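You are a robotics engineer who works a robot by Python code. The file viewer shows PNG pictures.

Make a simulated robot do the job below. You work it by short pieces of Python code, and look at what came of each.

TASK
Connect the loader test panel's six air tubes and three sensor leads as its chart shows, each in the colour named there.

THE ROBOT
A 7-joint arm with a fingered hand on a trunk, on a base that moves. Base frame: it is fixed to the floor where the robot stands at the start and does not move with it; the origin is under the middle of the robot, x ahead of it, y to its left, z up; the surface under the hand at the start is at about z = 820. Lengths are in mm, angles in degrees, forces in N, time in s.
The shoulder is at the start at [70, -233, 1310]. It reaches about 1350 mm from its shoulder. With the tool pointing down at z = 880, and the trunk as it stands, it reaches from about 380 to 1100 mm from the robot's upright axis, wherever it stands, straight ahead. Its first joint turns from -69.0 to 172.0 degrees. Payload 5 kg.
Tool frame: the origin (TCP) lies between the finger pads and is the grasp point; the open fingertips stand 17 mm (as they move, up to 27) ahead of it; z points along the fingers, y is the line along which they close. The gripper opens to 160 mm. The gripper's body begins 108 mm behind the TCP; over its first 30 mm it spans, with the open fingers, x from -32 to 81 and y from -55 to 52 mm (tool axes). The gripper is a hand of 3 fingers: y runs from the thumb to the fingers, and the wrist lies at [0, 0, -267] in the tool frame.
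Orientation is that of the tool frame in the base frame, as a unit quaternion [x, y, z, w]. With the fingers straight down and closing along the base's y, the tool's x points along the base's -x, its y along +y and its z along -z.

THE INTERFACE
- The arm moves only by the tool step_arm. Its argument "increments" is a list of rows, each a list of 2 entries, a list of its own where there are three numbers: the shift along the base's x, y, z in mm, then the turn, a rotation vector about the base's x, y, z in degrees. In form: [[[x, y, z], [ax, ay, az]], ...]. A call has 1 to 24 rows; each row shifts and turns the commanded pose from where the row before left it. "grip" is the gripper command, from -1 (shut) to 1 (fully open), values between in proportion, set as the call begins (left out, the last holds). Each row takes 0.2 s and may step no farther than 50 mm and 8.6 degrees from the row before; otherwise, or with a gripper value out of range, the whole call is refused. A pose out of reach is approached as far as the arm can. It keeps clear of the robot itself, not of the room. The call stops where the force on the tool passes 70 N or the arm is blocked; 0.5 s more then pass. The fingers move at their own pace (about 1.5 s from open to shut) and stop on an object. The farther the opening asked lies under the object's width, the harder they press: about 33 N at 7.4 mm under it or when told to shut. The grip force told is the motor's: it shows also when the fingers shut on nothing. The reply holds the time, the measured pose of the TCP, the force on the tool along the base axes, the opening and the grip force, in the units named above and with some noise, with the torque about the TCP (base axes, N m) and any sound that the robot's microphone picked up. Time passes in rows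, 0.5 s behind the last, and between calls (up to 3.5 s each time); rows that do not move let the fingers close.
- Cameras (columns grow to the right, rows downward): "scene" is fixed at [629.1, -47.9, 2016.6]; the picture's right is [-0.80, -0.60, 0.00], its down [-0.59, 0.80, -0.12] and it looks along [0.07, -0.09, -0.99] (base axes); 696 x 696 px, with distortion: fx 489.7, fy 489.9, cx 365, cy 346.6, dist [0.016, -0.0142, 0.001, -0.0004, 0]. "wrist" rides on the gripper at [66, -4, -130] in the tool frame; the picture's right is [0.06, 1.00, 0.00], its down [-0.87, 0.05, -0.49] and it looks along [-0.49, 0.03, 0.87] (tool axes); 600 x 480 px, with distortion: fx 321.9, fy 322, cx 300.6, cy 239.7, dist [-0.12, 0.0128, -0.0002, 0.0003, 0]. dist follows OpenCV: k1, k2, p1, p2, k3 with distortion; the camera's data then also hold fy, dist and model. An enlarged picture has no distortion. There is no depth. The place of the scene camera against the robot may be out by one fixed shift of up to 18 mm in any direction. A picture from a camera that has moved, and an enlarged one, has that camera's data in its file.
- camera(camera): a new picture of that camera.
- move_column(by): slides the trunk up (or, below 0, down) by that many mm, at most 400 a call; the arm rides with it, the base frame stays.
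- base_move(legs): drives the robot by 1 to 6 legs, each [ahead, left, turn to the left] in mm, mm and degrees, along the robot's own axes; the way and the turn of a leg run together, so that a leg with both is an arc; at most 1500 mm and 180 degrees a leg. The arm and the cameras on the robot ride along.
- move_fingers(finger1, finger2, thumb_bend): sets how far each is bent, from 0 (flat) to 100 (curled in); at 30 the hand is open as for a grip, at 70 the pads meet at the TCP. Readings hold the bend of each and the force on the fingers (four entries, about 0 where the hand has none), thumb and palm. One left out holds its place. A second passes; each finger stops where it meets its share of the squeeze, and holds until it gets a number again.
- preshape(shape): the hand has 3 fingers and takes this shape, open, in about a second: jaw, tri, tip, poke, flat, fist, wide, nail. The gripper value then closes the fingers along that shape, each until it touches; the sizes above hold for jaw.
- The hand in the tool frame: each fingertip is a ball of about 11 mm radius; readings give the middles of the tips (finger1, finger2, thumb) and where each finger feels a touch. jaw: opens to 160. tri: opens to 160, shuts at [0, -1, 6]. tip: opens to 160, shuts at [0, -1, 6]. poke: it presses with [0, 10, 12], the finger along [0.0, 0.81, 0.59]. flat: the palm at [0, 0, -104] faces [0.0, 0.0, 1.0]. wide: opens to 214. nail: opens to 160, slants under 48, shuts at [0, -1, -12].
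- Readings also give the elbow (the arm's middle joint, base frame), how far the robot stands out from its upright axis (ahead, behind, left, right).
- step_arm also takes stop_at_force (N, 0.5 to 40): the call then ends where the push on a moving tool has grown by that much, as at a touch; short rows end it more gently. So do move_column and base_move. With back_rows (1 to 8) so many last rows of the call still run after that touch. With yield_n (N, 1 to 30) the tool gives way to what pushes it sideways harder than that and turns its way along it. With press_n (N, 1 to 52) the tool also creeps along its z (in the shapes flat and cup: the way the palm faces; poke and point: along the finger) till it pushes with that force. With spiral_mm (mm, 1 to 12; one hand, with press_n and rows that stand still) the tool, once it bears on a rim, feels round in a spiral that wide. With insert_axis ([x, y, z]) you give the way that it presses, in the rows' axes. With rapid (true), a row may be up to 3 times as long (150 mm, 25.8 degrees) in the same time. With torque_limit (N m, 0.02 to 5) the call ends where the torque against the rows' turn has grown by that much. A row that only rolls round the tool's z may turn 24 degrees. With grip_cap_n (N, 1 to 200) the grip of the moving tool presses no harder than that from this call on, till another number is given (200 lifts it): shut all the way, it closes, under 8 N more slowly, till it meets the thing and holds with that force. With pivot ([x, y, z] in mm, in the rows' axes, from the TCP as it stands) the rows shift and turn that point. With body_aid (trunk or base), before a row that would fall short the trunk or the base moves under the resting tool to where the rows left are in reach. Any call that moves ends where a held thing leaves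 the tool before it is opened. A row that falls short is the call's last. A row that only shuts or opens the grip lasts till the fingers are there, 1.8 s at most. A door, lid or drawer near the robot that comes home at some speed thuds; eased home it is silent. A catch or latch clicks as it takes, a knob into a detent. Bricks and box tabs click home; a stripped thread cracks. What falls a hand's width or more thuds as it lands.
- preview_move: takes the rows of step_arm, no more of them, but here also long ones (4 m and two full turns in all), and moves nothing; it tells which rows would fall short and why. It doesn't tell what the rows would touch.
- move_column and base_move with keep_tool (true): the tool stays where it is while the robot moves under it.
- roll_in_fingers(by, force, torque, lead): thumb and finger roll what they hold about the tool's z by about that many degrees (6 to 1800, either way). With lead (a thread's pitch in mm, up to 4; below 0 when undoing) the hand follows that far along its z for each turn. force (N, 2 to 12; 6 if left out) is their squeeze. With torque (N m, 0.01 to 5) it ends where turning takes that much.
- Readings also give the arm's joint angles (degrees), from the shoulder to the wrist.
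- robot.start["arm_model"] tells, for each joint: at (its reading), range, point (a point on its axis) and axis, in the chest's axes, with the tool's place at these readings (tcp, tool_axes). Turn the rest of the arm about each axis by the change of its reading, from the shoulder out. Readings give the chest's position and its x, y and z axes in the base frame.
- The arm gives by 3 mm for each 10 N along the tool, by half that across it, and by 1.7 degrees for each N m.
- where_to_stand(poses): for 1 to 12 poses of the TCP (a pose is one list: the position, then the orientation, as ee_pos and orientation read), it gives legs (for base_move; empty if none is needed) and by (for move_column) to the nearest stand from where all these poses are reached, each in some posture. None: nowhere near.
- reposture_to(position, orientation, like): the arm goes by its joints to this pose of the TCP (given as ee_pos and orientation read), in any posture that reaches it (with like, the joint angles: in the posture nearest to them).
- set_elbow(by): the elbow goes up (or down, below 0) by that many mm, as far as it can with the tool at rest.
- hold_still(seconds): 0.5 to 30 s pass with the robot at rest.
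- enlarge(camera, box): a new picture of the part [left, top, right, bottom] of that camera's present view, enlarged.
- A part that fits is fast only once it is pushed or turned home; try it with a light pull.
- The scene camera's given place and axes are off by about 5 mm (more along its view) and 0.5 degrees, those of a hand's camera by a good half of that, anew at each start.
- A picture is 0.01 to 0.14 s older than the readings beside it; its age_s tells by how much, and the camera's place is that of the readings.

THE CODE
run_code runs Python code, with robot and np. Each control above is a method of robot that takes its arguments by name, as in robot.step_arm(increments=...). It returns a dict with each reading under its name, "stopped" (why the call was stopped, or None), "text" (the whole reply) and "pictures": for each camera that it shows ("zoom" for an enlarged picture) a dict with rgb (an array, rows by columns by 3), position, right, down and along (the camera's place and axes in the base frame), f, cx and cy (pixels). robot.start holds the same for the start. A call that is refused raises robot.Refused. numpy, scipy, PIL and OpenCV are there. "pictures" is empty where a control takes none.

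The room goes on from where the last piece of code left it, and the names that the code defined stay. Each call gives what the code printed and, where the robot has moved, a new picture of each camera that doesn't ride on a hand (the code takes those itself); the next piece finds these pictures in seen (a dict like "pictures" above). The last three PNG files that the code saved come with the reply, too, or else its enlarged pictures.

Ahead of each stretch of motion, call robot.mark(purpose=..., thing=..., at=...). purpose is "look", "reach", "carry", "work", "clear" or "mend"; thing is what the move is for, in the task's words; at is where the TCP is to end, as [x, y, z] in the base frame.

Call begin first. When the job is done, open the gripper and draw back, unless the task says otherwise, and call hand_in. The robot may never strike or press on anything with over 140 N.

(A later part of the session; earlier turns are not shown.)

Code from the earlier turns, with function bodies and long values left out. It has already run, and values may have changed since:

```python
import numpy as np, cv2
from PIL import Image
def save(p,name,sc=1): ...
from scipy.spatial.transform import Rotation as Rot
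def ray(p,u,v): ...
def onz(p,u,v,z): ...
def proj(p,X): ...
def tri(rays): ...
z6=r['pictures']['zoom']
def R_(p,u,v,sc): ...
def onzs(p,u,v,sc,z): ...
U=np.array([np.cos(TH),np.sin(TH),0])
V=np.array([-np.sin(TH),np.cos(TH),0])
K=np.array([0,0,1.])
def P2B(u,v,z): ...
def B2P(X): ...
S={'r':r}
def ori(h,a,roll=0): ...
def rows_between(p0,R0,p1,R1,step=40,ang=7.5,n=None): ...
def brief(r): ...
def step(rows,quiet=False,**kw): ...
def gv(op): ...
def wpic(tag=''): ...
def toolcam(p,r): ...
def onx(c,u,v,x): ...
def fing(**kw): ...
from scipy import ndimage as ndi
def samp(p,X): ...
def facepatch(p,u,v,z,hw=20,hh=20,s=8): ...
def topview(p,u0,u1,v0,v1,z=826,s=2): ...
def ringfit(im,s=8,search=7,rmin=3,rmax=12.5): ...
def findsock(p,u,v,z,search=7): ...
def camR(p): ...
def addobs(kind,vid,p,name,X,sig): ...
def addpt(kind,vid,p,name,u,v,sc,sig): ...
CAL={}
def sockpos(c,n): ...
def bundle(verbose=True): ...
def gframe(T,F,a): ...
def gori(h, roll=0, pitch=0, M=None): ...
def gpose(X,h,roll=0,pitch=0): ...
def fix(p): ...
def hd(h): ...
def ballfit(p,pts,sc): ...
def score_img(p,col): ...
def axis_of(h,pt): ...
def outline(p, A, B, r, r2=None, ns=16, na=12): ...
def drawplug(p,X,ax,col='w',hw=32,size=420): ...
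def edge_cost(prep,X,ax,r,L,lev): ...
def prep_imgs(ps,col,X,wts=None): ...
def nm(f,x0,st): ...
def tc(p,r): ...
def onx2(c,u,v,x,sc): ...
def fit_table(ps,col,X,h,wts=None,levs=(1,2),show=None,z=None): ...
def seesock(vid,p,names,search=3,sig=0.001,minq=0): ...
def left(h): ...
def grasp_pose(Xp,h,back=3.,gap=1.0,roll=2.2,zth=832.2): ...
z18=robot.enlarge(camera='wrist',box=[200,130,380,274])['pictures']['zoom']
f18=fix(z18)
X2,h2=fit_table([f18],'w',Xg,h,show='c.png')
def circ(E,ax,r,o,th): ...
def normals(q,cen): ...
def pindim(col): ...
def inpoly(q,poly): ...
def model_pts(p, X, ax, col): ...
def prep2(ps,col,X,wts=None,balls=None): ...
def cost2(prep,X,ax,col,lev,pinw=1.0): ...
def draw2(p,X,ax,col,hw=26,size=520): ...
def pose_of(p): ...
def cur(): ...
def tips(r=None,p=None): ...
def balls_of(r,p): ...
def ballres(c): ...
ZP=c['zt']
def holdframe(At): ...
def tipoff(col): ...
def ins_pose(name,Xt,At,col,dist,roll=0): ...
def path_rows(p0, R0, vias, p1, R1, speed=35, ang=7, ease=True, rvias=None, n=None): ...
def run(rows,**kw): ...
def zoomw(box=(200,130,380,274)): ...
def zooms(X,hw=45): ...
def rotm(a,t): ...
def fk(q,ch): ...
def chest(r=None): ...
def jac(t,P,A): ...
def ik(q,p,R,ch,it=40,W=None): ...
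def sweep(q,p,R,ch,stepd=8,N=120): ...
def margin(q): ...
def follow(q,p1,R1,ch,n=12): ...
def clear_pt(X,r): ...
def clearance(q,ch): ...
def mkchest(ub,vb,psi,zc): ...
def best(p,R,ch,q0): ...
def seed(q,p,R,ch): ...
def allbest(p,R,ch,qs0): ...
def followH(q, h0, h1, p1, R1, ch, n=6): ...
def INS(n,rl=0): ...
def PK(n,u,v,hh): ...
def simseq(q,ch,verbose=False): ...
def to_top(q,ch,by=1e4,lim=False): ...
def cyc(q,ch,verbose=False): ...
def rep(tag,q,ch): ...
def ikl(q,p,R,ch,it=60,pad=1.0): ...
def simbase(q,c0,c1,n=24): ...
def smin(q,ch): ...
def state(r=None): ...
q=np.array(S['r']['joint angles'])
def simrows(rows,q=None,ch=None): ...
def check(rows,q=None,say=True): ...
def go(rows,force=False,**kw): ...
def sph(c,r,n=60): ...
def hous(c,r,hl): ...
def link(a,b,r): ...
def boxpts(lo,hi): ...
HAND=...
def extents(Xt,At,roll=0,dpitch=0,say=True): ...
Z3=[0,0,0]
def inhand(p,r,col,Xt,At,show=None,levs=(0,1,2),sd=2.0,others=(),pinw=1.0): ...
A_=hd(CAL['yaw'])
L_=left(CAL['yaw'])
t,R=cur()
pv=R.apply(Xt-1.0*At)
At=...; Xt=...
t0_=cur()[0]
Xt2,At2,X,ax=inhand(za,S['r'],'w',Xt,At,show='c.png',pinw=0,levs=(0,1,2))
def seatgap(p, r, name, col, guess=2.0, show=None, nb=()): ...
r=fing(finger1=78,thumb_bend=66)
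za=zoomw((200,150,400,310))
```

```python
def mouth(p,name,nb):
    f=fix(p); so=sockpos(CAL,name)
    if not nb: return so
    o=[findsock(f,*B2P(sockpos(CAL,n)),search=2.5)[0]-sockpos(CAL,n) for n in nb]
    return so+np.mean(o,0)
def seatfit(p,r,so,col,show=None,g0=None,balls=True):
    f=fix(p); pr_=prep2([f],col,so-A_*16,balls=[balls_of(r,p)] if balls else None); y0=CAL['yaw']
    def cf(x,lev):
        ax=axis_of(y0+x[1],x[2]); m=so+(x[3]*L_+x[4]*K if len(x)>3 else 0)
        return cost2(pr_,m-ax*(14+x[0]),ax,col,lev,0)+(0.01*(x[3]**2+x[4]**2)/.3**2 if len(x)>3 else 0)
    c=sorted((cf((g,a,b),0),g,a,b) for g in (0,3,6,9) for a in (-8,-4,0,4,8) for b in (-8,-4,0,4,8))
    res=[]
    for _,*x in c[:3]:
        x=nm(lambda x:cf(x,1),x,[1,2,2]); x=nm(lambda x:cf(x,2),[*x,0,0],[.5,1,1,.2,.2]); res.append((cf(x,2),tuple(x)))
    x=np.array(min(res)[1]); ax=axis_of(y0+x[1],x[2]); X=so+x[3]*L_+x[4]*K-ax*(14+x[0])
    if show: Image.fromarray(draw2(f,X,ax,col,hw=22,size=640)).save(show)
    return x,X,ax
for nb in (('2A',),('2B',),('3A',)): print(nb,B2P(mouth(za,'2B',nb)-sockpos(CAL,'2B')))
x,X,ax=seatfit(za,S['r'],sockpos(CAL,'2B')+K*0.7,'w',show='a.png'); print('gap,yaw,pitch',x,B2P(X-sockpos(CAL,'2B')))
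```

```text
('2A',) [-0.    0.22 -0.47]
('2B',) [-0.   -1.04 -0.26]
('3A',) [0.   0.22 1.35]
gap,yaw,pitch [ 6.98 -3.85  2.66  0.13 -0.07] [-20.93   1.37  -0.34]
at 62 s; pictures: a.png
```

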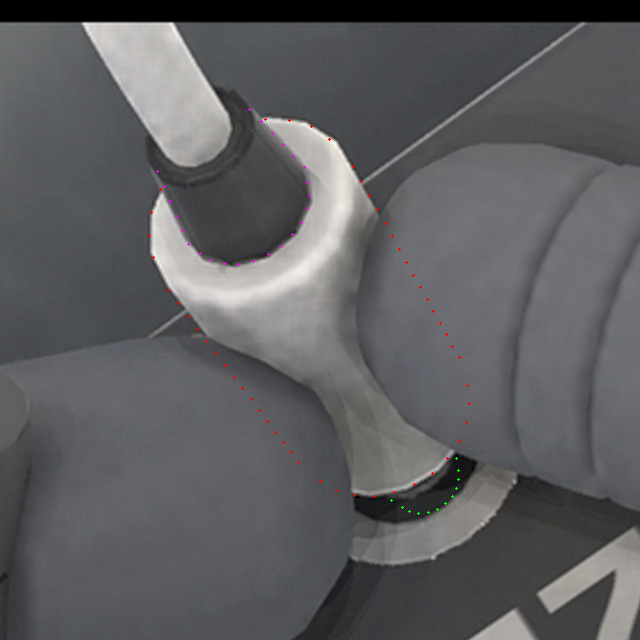

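```python
SO=sockpos(CAL,'2B')+K*0.7
def look(col='w',show='a.png'):
    global za
    za=zoomw((200,150,400,310)); x,X,ax=seatfit(za,S['r'],SO,col,show=show); t,R=pose_of(za)
    print('  gap,yaw,pitch',x[:3],'centre',B2P(X-SO),'inhand',R.inv().apply(X-t),R.inv().apply(ax),'ff',S['r']['finger forces'][0],S['r']['finger forces'][4]); return x,X,ax
r=step([[(-L_*1.0+K*0.35).tolist(),Z3]]*2); look(show='a.png')
r=step([[(A_*1.0).tolist(),Z3]]*3); print(r['text'].split('\n')[-2:]); look(show='b.png')
```

```text
t 63.0 P [894.63  46.47 887.6 ] F(uvz) [-7.64 -1.36 -3.2 ] M [0.0, 0.18, 0.01] open 11.5 gf 20.1 J [74.0, 114.1, -131.9, 100.3, -2.7, -30.8, 87.5] stop: None
  gap,yaw,pitch [ 5.94 -3.21  1.95] centre [-19.91   0.95  -0.5 ] inhand [11.28 -3.21  8.09] [-0.72  0.36  0.59] ff 16.4 23.3
t 64.2 P [895.67  45.85 889.3 ] F(uvz) [-12.41  -2.87  -2.5 ] M [0.0, 0.16, 0.06] open 10.8 gf 18.4 J [74.0, 114.1, -131.6, 100.1, -2.9, -30.5, 87.4] stop: None
['chest axes: [[0.4545, 0.8907, 0.0004], [-0.8907, 0.4545, 0.0064], [0.0055, -0.0033, 1.0]]', 'stops so far: 1']
  gap,yaw,pitch [ 6.17 -2.22 -2.17] centre [-20.15   0.62   0.71] inhand [12.68 -3.65  7.3 ] [-0.68  0.34  0.65] ff 14.5 22.8
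at 64 s; pictures: scene, a.png, b.png
```

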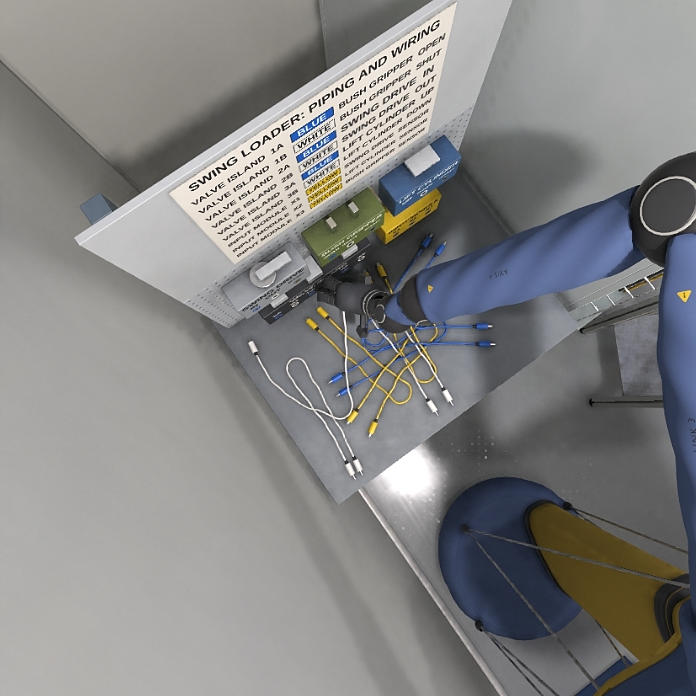

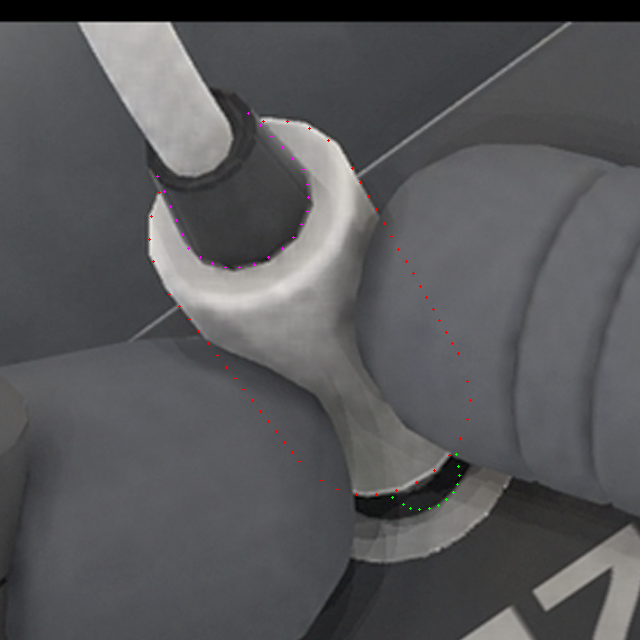

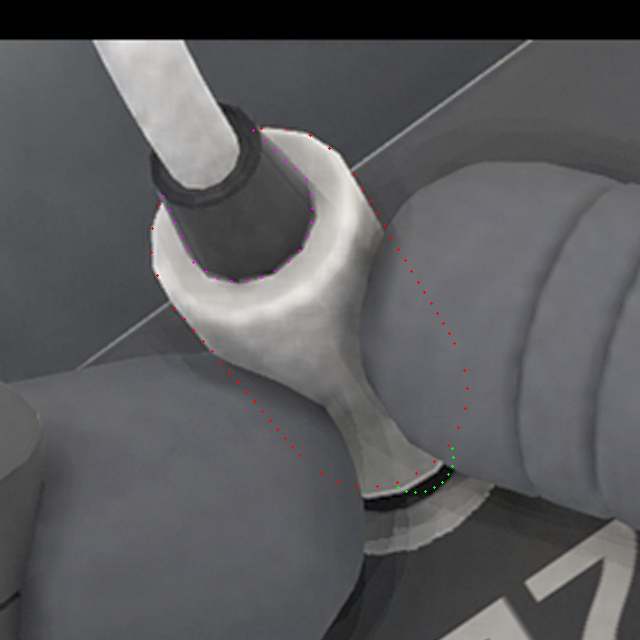

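```python
def cost2(prep,X,ax,col,lev,pinw=1.0):
    tot=0
    for p,G,wt,mask in prep:
        parts=model_pts(p,X,ax,col)
        for k,(q,n,m) in enumerate(parts):
            if k==2 and pinw==0: continue
            gx,gy=G[lev][:2] if k<2 else G[lev][2:]
            g=ndi.map_coordinates(gx,[q[:,1],q[:,0]],order=1)*n[:,0]+ndi.map_coordinates(gy,[q[:,1],q[:,0]],order=1)*n[:,1]
            g=(-g,g,np.abs(g)*pinw)[k]; m=m*ndi.map_coordinates(mask,[q[:,1],q[:,0]],order=0).astype(float)
            if k==0: m[-12:]*=2.5
            tot-=wt*np.sum(m*np.sign(g)*np.abs(g)**0.6)/60
    return tot
x,X,ax=look(show='a.png'); t,R=pose_of(za); Xt=R.inv().apply(X-t); At=R.inv().apply(ax); extents(Xt,R.inv().apply(A_),2); print(S['r']['touch'],S['r']['fingertips'])
Image.fromarray(facepatch(fix(za),*B2P(SO),hw=25,hh=25,s=14)).save('b.png')
```

```text
gap,yaw,pitch [ 4.24 -2.11  0.49] centre [-18.23   0.47   0.04] inhand [11.56 -3.35  8.98] [-0.7   0.37  0.61] ff 14.5 22.8
{'f1tip': (6.5, 12.0, 6.5, -1.9), 'f1d': (9.7, 34.0, 9.7, 17.6), 'f1mid': (4.3, 37.0, 4.3, 21.5), 'f2d': (2.4, 49.0, 2.4, 32.7), 'f2mid': (4.1, 81.0, 0.2, 36.5), 'f2m': (12.0, 79.0, -10.3, 59.5), 'f2p': (5.0, 81.0, None, 64.5), 'thtip': (6.4, 10.0, 6.4, -5.1), 'thd': (-8.4, 10.0, -8.4, -7.2), 'thmid': (-13.8, 13.0, -13.8, -3.5)}
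[[11.7, 4.0, 8.9], None, [7.8, -9.5, 11.1]] [[14.6, 8.4, 1.6], [-14.9, -24.7, -53.2], [0.5, -12.7, 0.7]]
at 64 s; pictures: a.png, b.png
```

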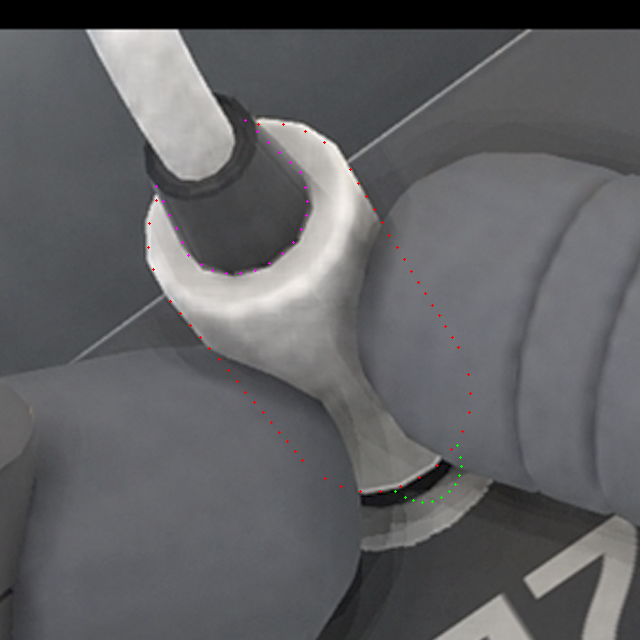

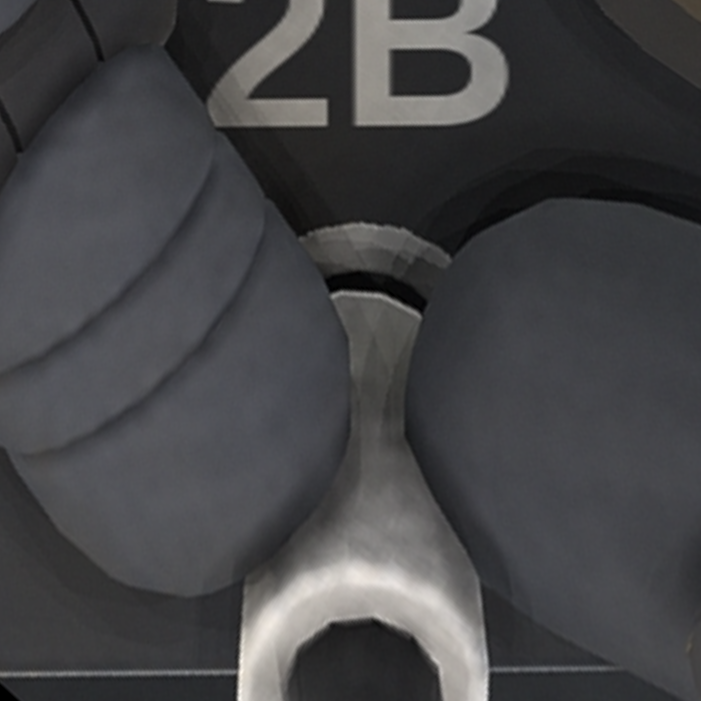

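```python
t0_=cur()[0]
r=step([[(A_*1.0-L_*0.2).tolist(),Z3]]*4); print(r['text'].split('\n')[-2:],B2P(cur()[0]-t0_)); look(show='a.png')
Image.fromarray(facepatch(fix(za),*B2P(SO),hw=25,hh=25,s=14)).save('b.png'); print(r['touch'],r['fingertips'])
```

```text
t 65.1 P [899.77  45.47 889.  ] F(uvz) [-12.74  -1.82  -0.4 ] M [0.03, 0.2, 0.02] open 10.5 gf 20.5 J [74.0, 114.0, -131.7, 99.5, -2.7, -30.0, 87.5] stop: None
['heard: snap', 'stops so far: 1'] [ 4.67  1.7  -0.69]
  gap,yaw,pitch [ 2.59 -5.32 -0.82] centre [-16.53   1.67   0.27] inhand [12.89 -4.45  6.34] [-0.72  0.31  0.62] ff 16.4 25.0
[[10.7, 3.5, 9.3], None, [5.3, -8.5, 12.1]] [[14.6, 8.4, 1.6], [-14.9, -24.7, -53.2], [0.5, -12.7, 0.7]]
at 65 s; pictures: scene, a.png, b.png
```

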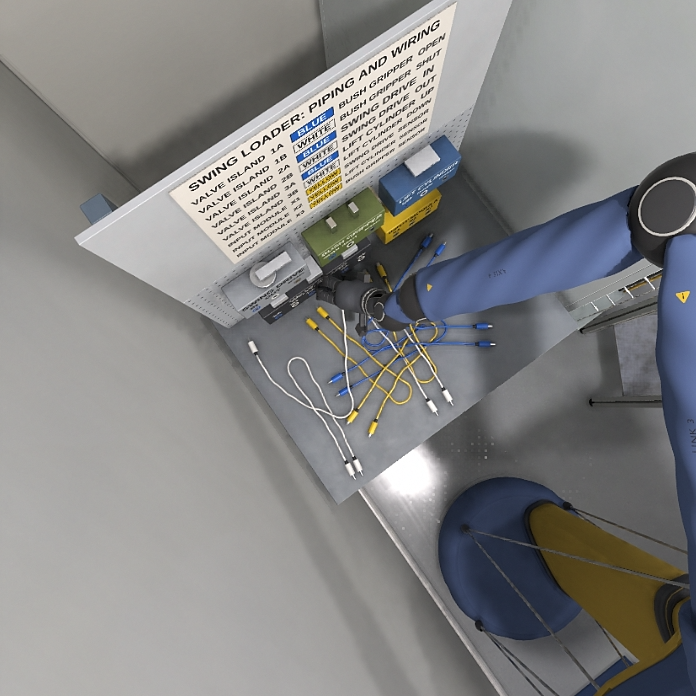

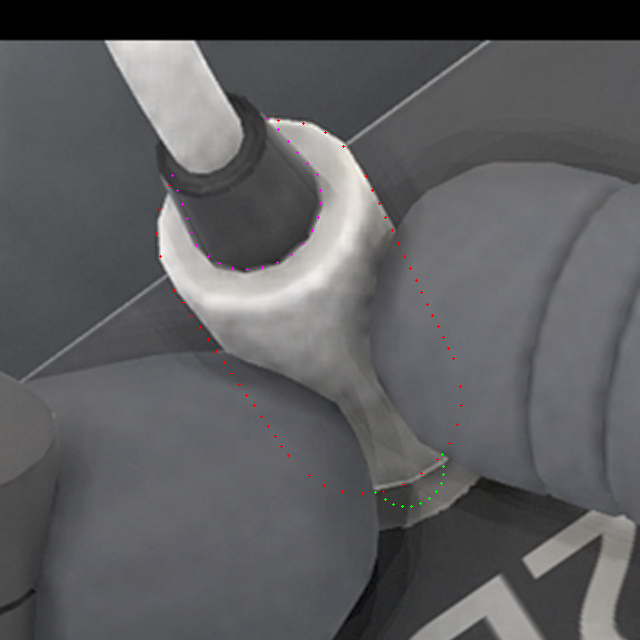

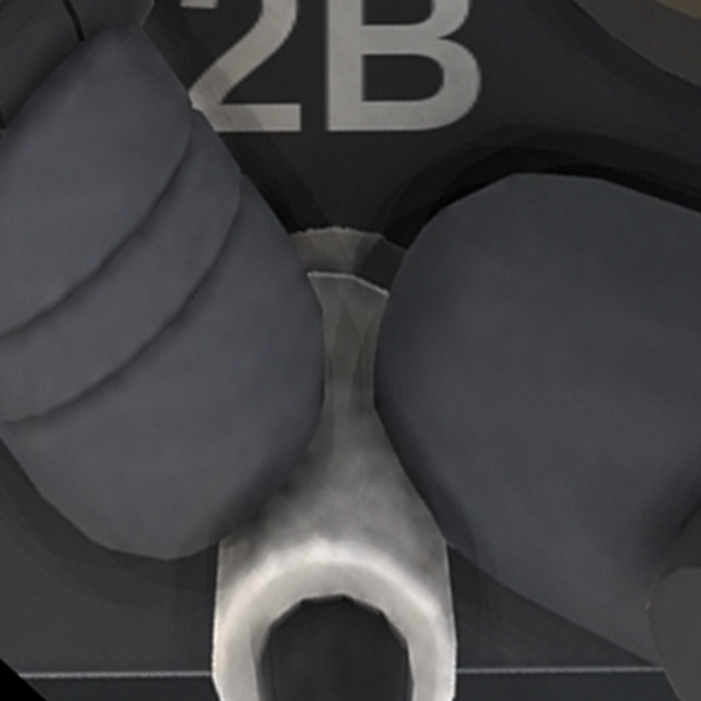

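```python
r=step([[(-A_*1.7).tolist(),Z3]]*4); print(r['text'].split('\n')[-2:],r['finger forces'])
za=zoomw((200,150,400,310)); Image.fromarray(facepatch(fix(za),*B2P(SO),hw=25,hh=25,s=14)).save('b.png')
```

```text
t 66.1 P [899.13  44.85 888.9 ] F(uvz) [ 3.03 -2.29 -0.6 ] M [-0.07, -0.02, -0.02] open 10.5 gf 18.4 J [73.9, 114.1, -131.8, 100.0, -2.3, -30.8, 87.4] stop: None
['chest axes: [[0.4545, 0.8908, 0.0002], [-0.8907, 0.4545, 0.0074], [0.0065, -0.0036, 1.0]]', 'stops so far: 1'] [15.0, 0.1, 0.0, 0.0, 21.8, 0.0]
at 66 s; pictures: scene, b.png
```

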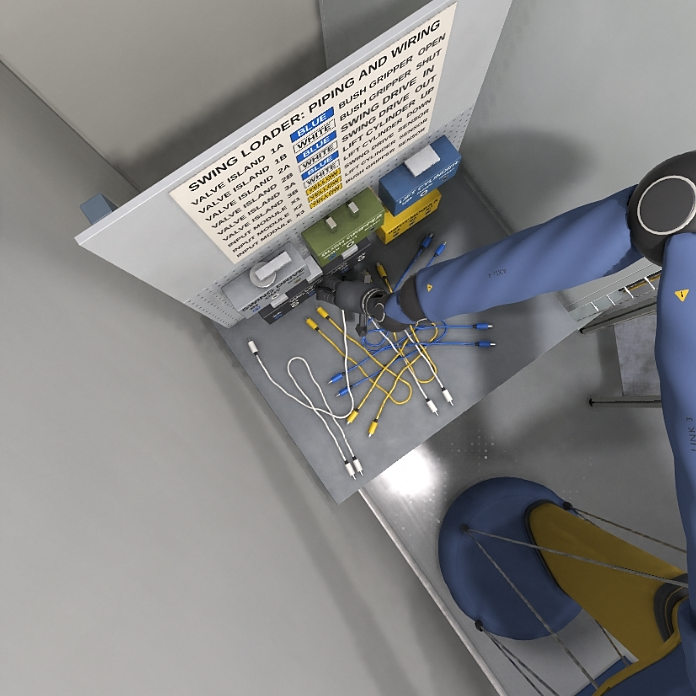

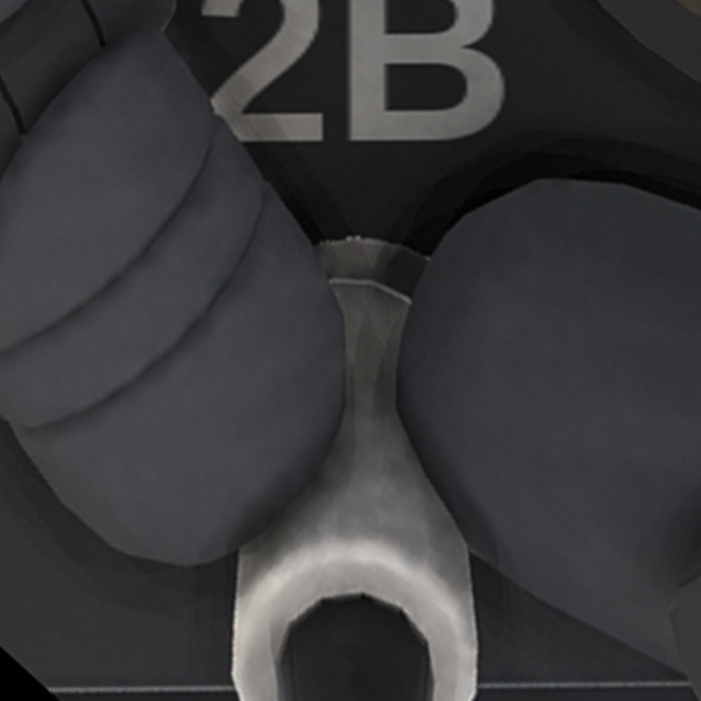

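```python
DONE={'2B':'W1'}
p0,R0=cur(); p1=p0+P2B(-70,-15,70)
robot.mark(purpose='clear',thing='white air tube in 2B',at=p1.tolist())
r=fing(finger1=66,thumb_bend=62)
r=go(path_rows(p0,R0,[p0+P2B(-6,0,16)],p1,R0,speed=35)); state()
q=np.array(r['joint angles'])
for by in (30,50,70): rep('up%d'%by,to_top(q,chest(),by=by,lim=True)[-1],chest())
w11=wpic(); save(w11,'a.png',1.5)
# the pose of the plug in the hand just before the good grip
f18=fix(z18); X2,h2=fit_table([f18],'w',np.array([886,-24,ZP]),-11.5,z=CAL['zt']); t,R=pose_of(z18); print(R.inv().apply(X2-t),R.inv().apply(hd(h2)),R.inv().apply(K),t[2])
```

```text
t 67.4 bend [68.0, 100.0, 63.0] tips [[14.9, 16.2, 6.1], [-14.9, -24.7, -53.2], [0.4, -20.4, -2.1]] ff [0.1, 0.1, 0.0, 0.0, 0.1, 0.0] gf 0.0 F(uvz) [0.  0.  0.2] stop None
sim: rows 4 margin 17 clear 10 ok True end [  70.  123. -124.  113.   -6.  -36.   84.] elbow [ 529. -310. 1576.]
Traceback (most recent call last):
  File "code63", line 6, in <module>
    r=go(path_rows(p0,R0,[p0+P2B(-6,0,16)],p1,R0,speed=35)); state()
  File "code51", line 15, in go
    if not ok and not force: raise RuntimeError('path refused by my model')
                             ^^^^^^^^^^^^^^^^^^^^^^^^^^^^^^^^^^^^^^^^^^^^^^
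RuntimeError: path refused by my model
at 67 s; pictures: scene
```

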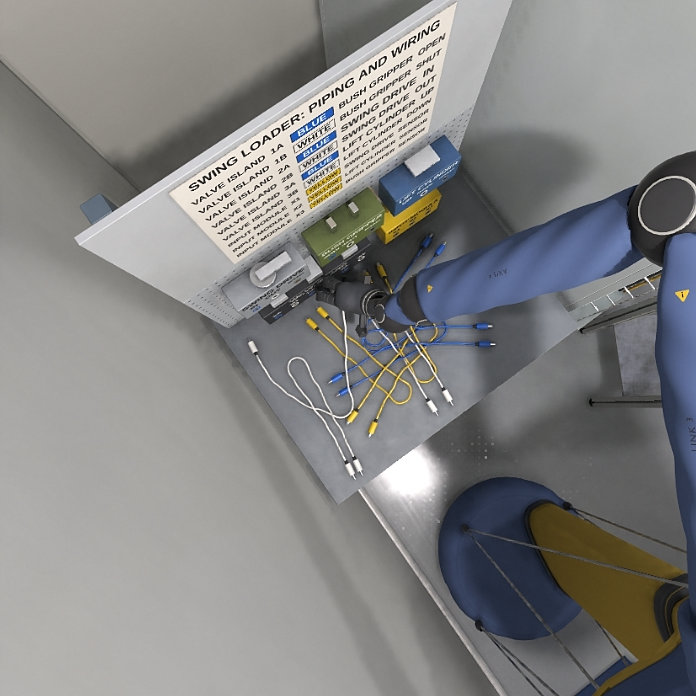

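```python
p0,R0=cur()
r=go([[P2B(-3,0,8).tolist(),Z3],[P2B(-8,0,12).tolist(),Z3]])
q=np.array(r['joint angles'])
for by in (30,50,70,90): rep('up%d'%by,to_top(q,chest(),by=by,lim=True)[-1],chest())
S['r']=robot.set_elbow(by=65); state(); print(S['r']['clock'])
w11=wpic(); save(w11,'a.png',1.5)
f18=fix(z18); X2,h2=fit_table([f18],'w',np.array([886,-24,ZP]),-11.5,z=CAL['zt']); t,R=pose_of(z18); print(R.inv().apply(X2-t),R.inv().apply(hd(h2)),R.inv().apply(K),t[2])
```

```text
sim: rows 2 margin 16 clear 58 ok True end [  73.  116. -129.  103.   -4.  -32.   87.] elbow [ 568. -262. 1541.]
t 68.4 P [887.31  45.42 908.7 ] F(uvz) [-0.29 -0.41  0.  ] M [-0.01, -0.01, 0.02] open 26.1 gf 0.0 J [72.6, 116.5, -128.3, 103.2, -4.4, -31.7, 86.8] stop: None
up30 [  60.  113. -123.  103.    0.  -32.   92.] m 24 cl 102 [ 590. -218. 1570.]
up50 [  49.  110. -118.  103.    4.  -32.   97.] m 29 cl 120 [ 604. -181. 1589.]
up70 [  29.  108. -106.  103.    9.  -32.  103.] m 39 cl 120 [ 621. -125. 1609.]
up90 [  3. 107. -88. 103.  15. -33. 110.] m 40 cl 120 [ 635.  -55. 1622.]
J [37.4, 108.5, -111.2, 103.2, 7.1, -32.0, 100.2] elbow [ 610. -141. 1606.] cl 122 P [886.93  45.3  908.8 ] base [-137.3, 61.5, 63.1] ff [0.1, 0.1, 0.0, 0.0, 0.0, 0.1] stop None []
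71.0
[ 9.92 -0.04  8.54] [-0.8   0.24  0.56] [-0.4   0.47 -0.78] 837.8380959229977
at 71 s; pictures: scene, a.png
```

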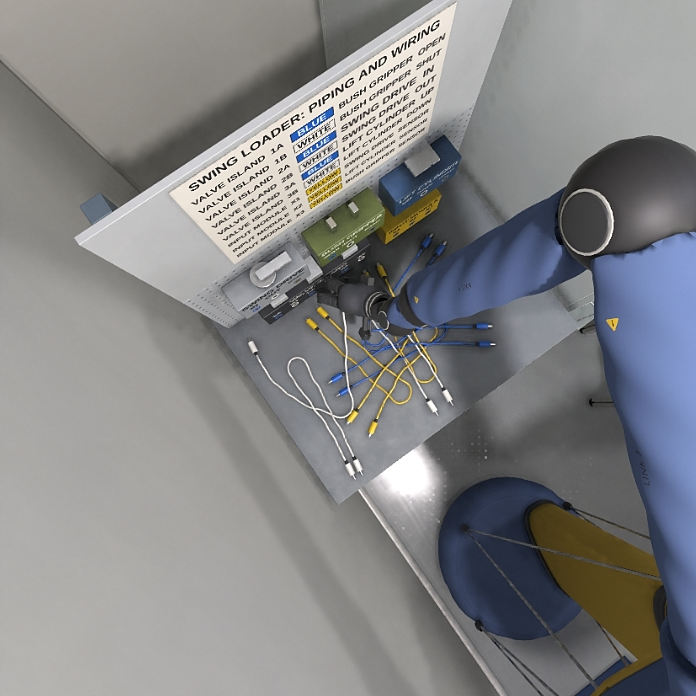

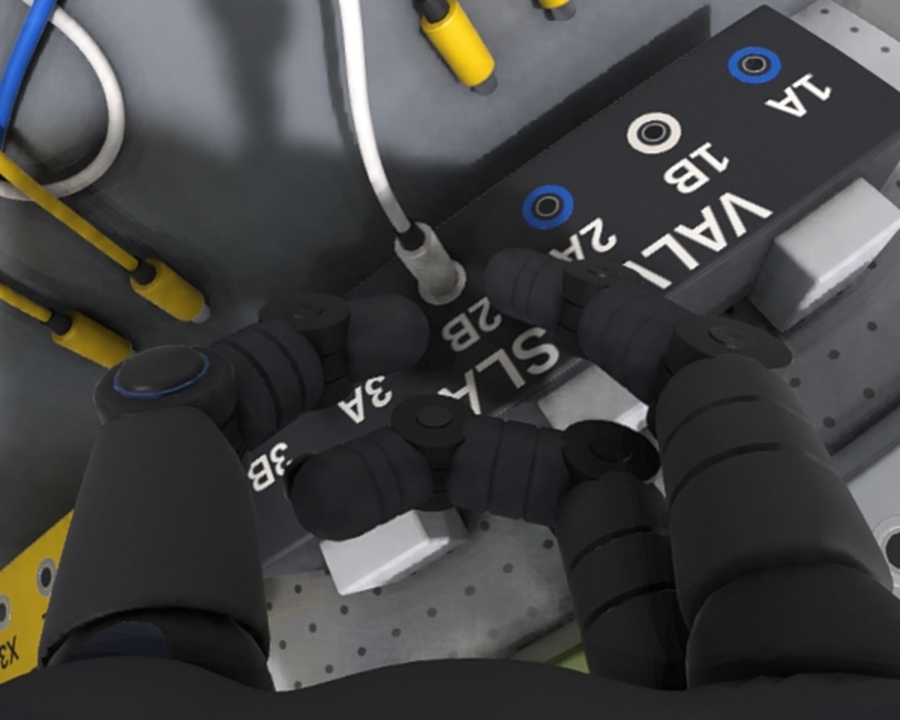

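```python
def tview(name='b.png',s=2.0,u0=450,u1=960,v0=-400,v1=345,z=None):
    z=CAL['zt'] if z is None else z
    vv,uu=np.meshgrid(np.arange(v1,v0,-1/s),np.arange(u1,u0,-1/s)); X=uu[...,None]*U+vv[...,None]*V+z*K
    out=np.zeros(X.shape[:2]+(3,),np.uint8); bestm=np.full(X.shape[:2],-1e9)
    for b in ([205,260,405,460],[270,320,470,520],[330,150,530,350],[390,240,590,440]):
        p=fix(robot.enlarge(camera='scene',box=b)['pictures']['zoom']); q=proj(p,X.reshape(-1,3)).reshape(X.shape[:2]+(2,))
        m=np.minimum(q,695-q).min(-1); im=samp(p,X); sel=m>bestm; out[sel]=im[sel]; bestm=np.maximum(bestm,m)
    out=(255*(out/255.)**0.85).astype(np.uint8)
    for u in range(500,u1,100):
        y=int((u1-u)*s); cv2.line(out,(0,y),(12,y),(255,0,0),1); cv2.putText(out,str(u),(14,y+4),0,.45,(255,0,0),1)
    for v in range(-300,v1,100):
        x=int((v1-v)*s); cv2.line(out,(x,out.shape[0]-12),(x,out.shape[0]),(255,0,0),1); cv2.putText(out,str(v),(x-12,out.shape[0]-16),0,.45,(255,0,0),1)
    Image.fromarray(out).save(name); return out
def tv2p(x,y): return P2B(960-y/2,345-x/2,CAL['zt'])
tiles=[]; seesock('w11',w11,['1A','1B','2A','X2'],sig=0.001); c=bundle(); ZP=CAL['zt']
TV0=tview('b.png')
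# start state for comparison
Image.fromarray(topview(fix(z6),450,960,-400,345,z=ZP,s=2)).save('a.png')
```

```text
w11 1A off [ 0.    1.29 -1.51] q 491.8
w11 1B off [ 0.    0.67 -1.38] q 994.6
w11 2A off [ 0.    0.32 -1.36] q 379.9
w11 X2 off [ 0.   -1.36 -1.03] q 221.4
sr [ 0.25 -0.32 -0.53]; st [-3.34 -1.6   3.19]; wr [-0.18  0.24  0.15]; wt [-0.64  1.02  0.  ]; yaw -17.18; u 911.15; zl 873.27; zu 1023.82; zt 826.63; 
sd [0.16 0.19 0.14 3.81 3.48 2.59 0.17 0.12 0.1  0.7  0.77 1.09 0.15 0.71 0.86 1.13 0.83 1.04]
{'IN': 216.7, 'OUT': 170.6, 'SS': 114.4, 'OPEN': 26.2, 'SHUT': -19.9, 'GS': -76.0, 'UP': -164.2, 'DOWN': -210.3, 'LS': -266.4, '1A': 194.8, '1B': 146.7, '2A': 98.4, '2B': 50.4, '3A': 2.4, '3B': -45.7, 'X1': -147.9, 'X2': -196.0, 'X3': -244.1}
rms 0.65259422265127 []
at 71 s; pictures: b.png, a.png
```

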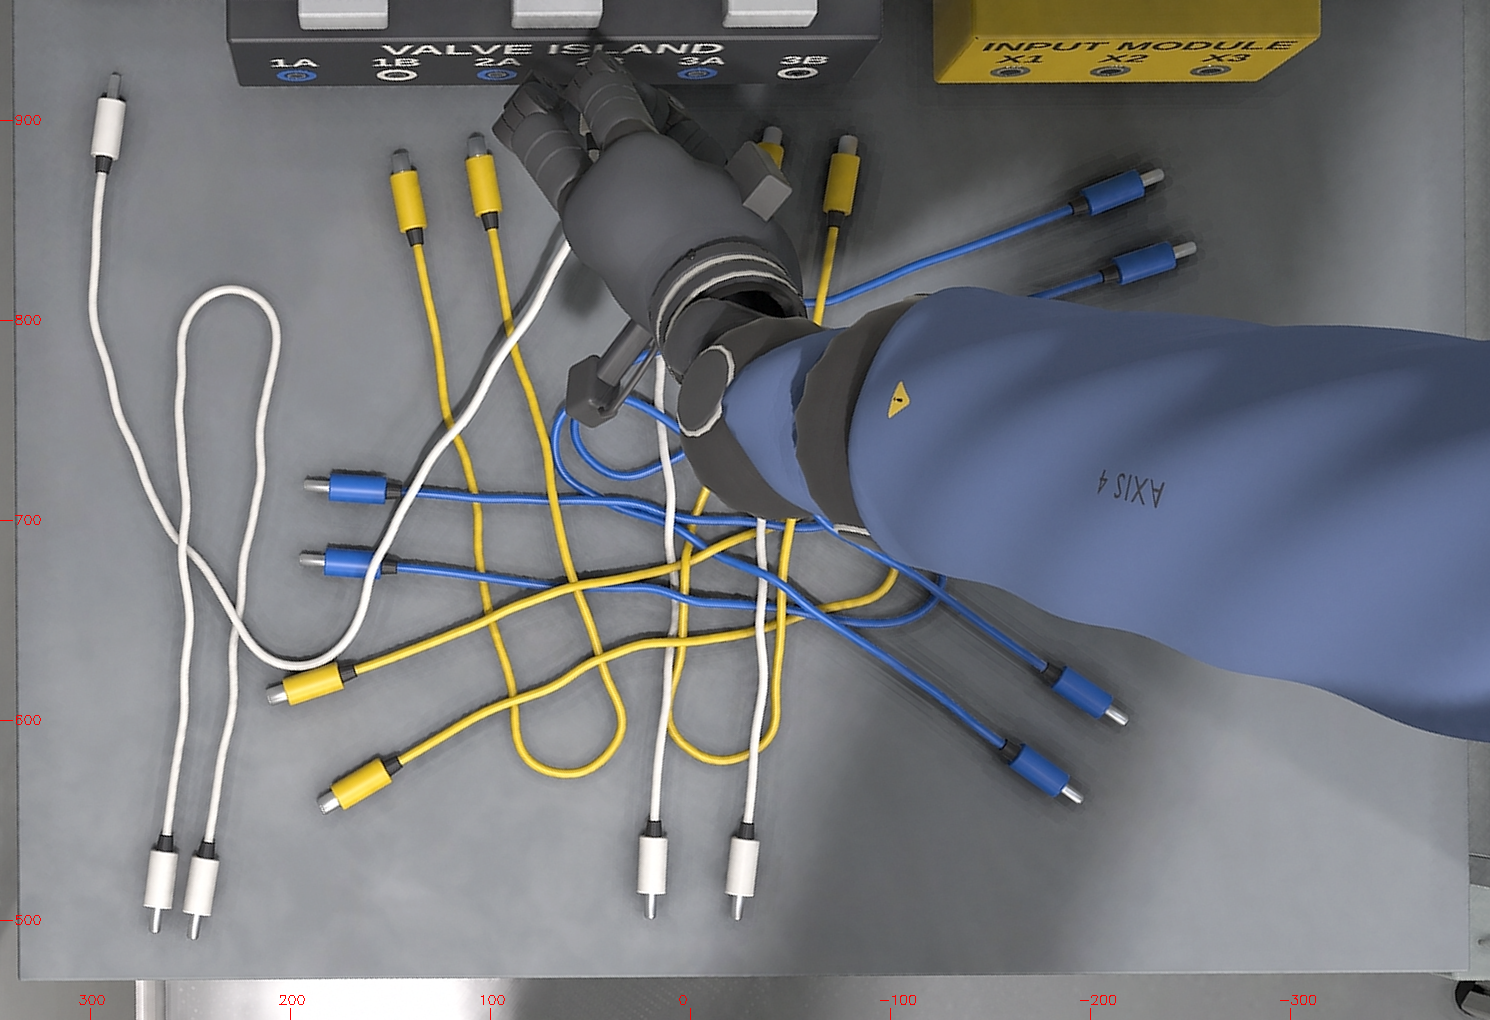

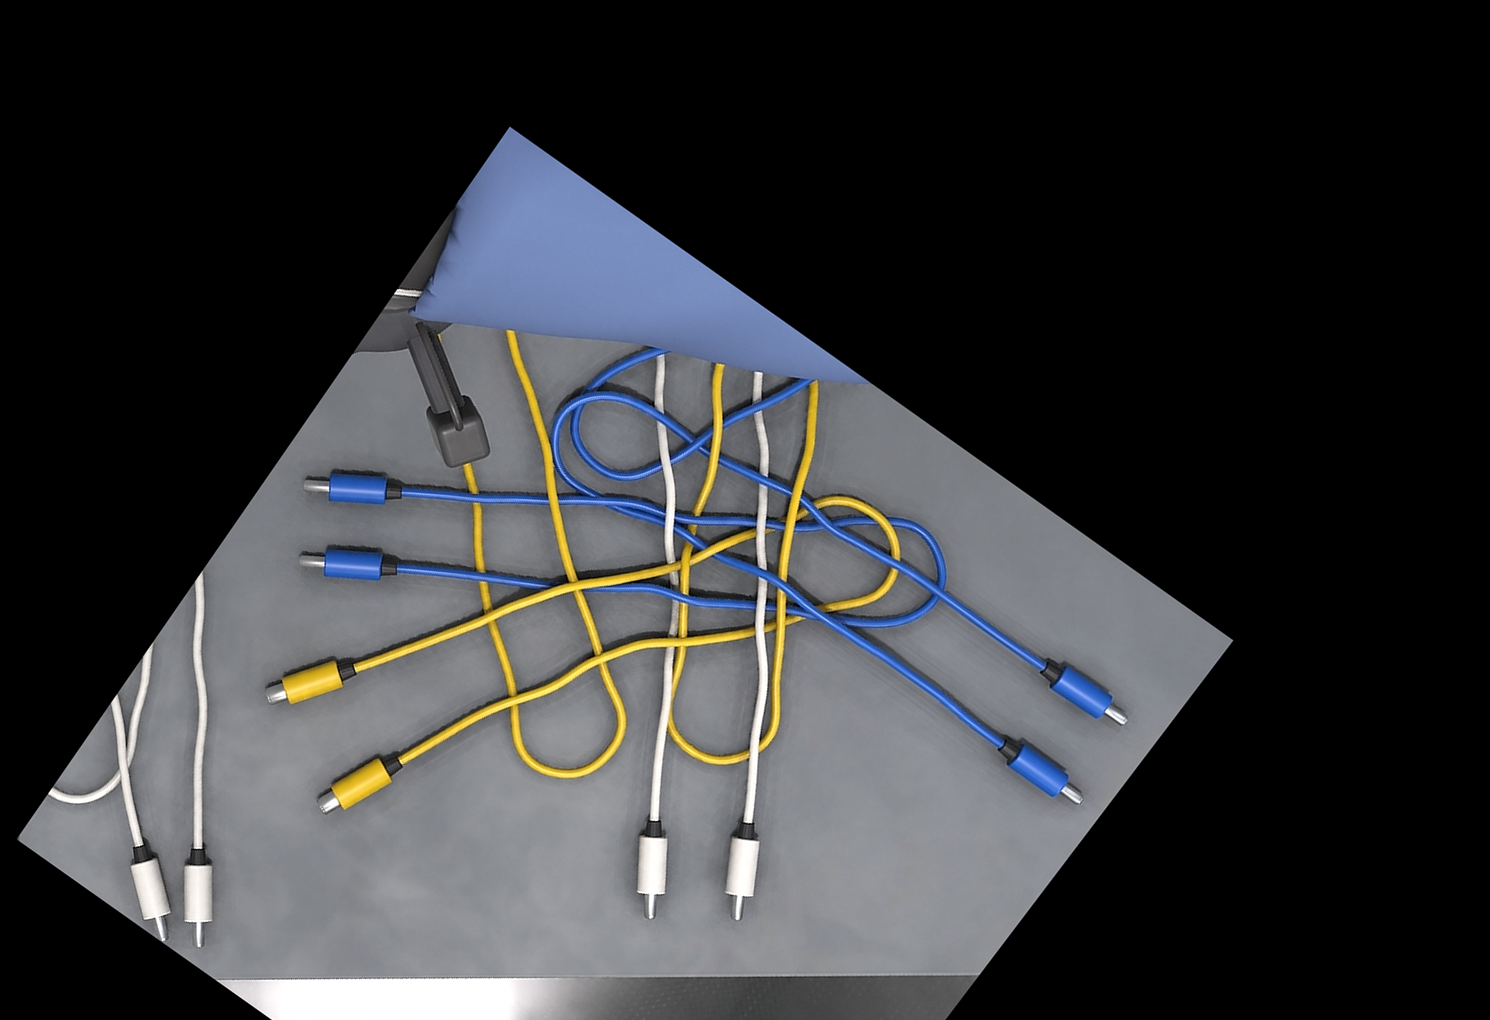

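```python
t18,R18=pose_of(z18)
GP=R18.inv().apply(hd(h2)); GW=R18.inv().apply(K); GF=np.stack([GP,np.cross(GW,GP),GW],1); GX=R18.inv().apply(X2-t18)+1.0*GP-0.5*GF[:,1]
def pick_pose(X,h,dh=0,up=0,back=0):
    R=gori(h+dh,0,0,GF); return np.array(X)+K*up-hd(h)*back-R.apply(GX),R
def scene_plug(x,y,x2,y2,col,show='a.png',extra=()):
    # boot end (x,y) and pin tip (x2,y2) in the top view
    b=tv2p(x,y); t=tv2p(x2,y2); h=np.degrees(np.arctan2(*(t-b)[1::-1])); X=b+hd(h)*22
    return refit_scene(X,h,col,show)
def refit_scene(X,h,col,show='a.png'):
    z=fix(zooms(X,30)); pr_=prep2([z],col,X); x=[X[0],X[1],h]
    for lev in (0,1,2): x=nm(lambda x:cost2(pr_,np.array([x[0],x[1],ZP]),axis_of(x[2],0),col,lev,.3),x,[1,1,3])
    X=np.array([x[0],x[1],ZP])
    if show: Image.fromarray(draw2(z,X,axis_of(x[2],0),col,hw=40)).save(show)
    print('plug',B2P(X),'heading rel',round(x[2]+17.5,1)); return X,x[2]
def hand_clear(p,R):
    Q=B2P(p+R.apply(np.vstack(list(HAND.values())))); u,v,z=Q.T; d=[]
    for v0,v1,z0,z1 in ((-73,228,851,950),(-273,-118,851,932),(77,244,1001,1110),(-108,57,1001,1115),(-300,-134,1001,1100)):
        dd=np.maximum.reduce([911-u,v0-v,v-v1,z0-z,z-z1]); d.append(dd.min())
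    return dict(box=round(min(d),1),wall=round(min((362-v).min(),(v+392).min()),1),tab=round(z.min()-820,1))
def path_clear(p0,R0,rows):
    p=np.array(p0); R=R0; o=[]
    for d,rv in rows: p=p+d; R=Rot.from_rotvec(np.radians(rv))*R; o.append(hand_clear(p,R))
    return {k:[float(round(x[k])) for x in o] for k in o[0]}
Xp,h=scene_plug(1103,277,1196,247,'b')
p0,R0=cur()
for dh in (0,8):
    p1,R1=pick_pose(Xp,h,dh,up=30,back=8)
    rows=path_rows(p0,R0,[p0+P2B(-40,-40,40),p1+P2B(0,50,45)],p1,R1,speed=40,ang=7.5)
    check(rows); print(path_clear(p0,R0,rows),hand_clear(*pick_pose(Xp,h,dh)))
```

```text
plug [ 828.13 -226.54  826.63] heading rel -71.8
sim: rows 10 margin 3 clear 129 ok True end [  49.  108. -124.   99.  -34.  -33.  169.] elbow [ 611. -169. 1576.]
{'box': [29.0, 47.0, 58.0, 64.0, 66.0, 67.0, 66.0, 64.0, 60.0, 58.0], 'wall': [272.0, 288.0, 300.0, 298.0, 270.0, 243.0, 215.0, 189.0, 166.0, 157.0], 'tab': [82.0, 104.0, 106.0, 102.0, 96.0, 89.0, 79.0, 65.0, 39.0, 28.0]} {'box': np.float64(55.8), 'wall': np.float64(149.8), 'tab': np.float64(-2.1)}
sim: rows 10 margin 12 clear 129 ok True end [  44.  108. -125.  101.  -24.  -35.  160.] elbow [ 611. -165. 1587.]
{'box': [29.0, 48.0, 60.0, 66.0, 68.0, 68.0, 67.0, 66.0, 64.0, 62.0], 'wall': [272.0, 290.0, 307.0, 290.0, 262.0, 234.0, 208.0, 182.0, 161.0, 153.0], 'tab': [81.0, 103.0, 106.0, 102.0, 96.0, 88.0, 79.0, 64.0, 39.0, 28.0]} {'box': np.float64(59.7), 'wall': np.float64(145.6), 'tab': np.float64(-2.1)}
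at 71 s; pictures: a.png
```

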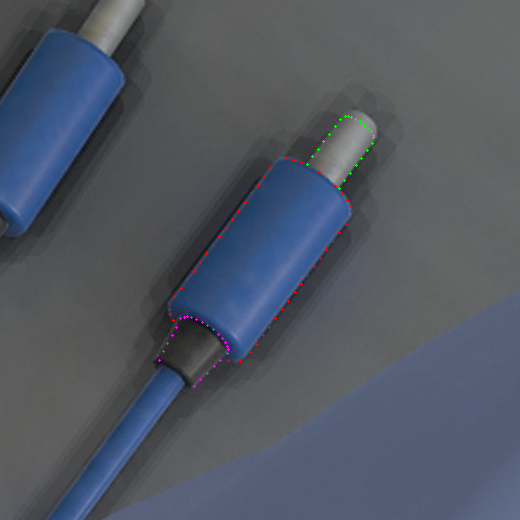

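```python
DH=2
p1,R1=pick_pose(Xp,h,DH,up=30,back=8)
robot.mark(purpose='reach',thing='blue air tube plug',at=pick_pose(Xp,h,DH)[0].tolist())
rows=path_rows(p0,R0,[p0+P2B(-40,-40,40),p1+P2B(0,50,45)],p1,R1,speed=40,ang=7.5)
r=go(rows); state()
def hover_fit(Xp,h,col,show='a.png',levs=(0,1,2)):
    global zh
    t,R=cur(); q=proj(fix(robot.camera(camera='wrist')['pictures']['wrist']),Xp)[0]
    zh=zoomw((int(q[0]-110),int(q[1]-88),int(q[0]+110),int(q[1]+88))); f=fix(zh)
    pr_=prep2([f],col,Xp,balls=[balls_of(S['r'],zh)]); res=[]
    cf=lambda x,lev:cost2(pr_,Xp+x[0]*hd(h)+x[1]*left(h),axis_of(h+x[2],0),col,lev,.3)
    for _,a,b in sorted((cf((a,b,0),0),a,b) for a in (-6,-3,0,3,6) for b in (-3,0,3))[:2]:
        x=[a,b,0]
        for lev in levs: x=nm(lambda x:cf(x,lev),x,[1.5,1,3])
        res.append((cf(x,2),tuple(x)))
    x=np.array(min(res)[1]); X=Xp+x[0]*hd(h)+x[1]*left(h)
    print('hover fit: along,lateral,turn',x,'cost',round(min(res)[0],3))
    if show:
        a=draw2(f,X,axis_of(h+x[2],0),col,hw=34,size=560); b=cv2.resize(np.asarray(robot.camera(camera='wrist')['pictures']['wrist']['rgb']),(700,560))
        Image.fromarray(np.hstack([a,b])).save(show)
    return x
x=hover_fit(Xp,h,'b'); print(B2P(cur()[0]-p1))
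```

```text
sim: rows 10 margin 4 clear 129 ok True end [  45.  108. -123.  100.  -31.  -33.  168.] elbow [ 613. -162. 1581.]
t 73.4 P [ 820.   -224.62  868.9 ] F(uvz) [-0.25  0.13  0.5 ] M [-0.02, -0.01, -0.02] open 26.1 gf 0.1 J [43.0, 107.2, -121.8, 100.0, -29.4, -32.8, 168.2] stop: None
J [43.0, 107.2, -121.8, 100.0, -29.4, -32.8, 168.2] elbow [ 612. -149. 1586.] cl 151 P [ 820.   -224.62  868.9 ] base [-137.3, 61.5, 63.1] ff [0.0, 0.1, 0.1, 0.1, 0.1, 0.0] stop None []
hover fit: along,lateral,turn [-0.8   0.2  -0.05] cost -0.453
[ 0.56 -0.07  0.5 ]
at 73 s; pictures: scene, a.png
```

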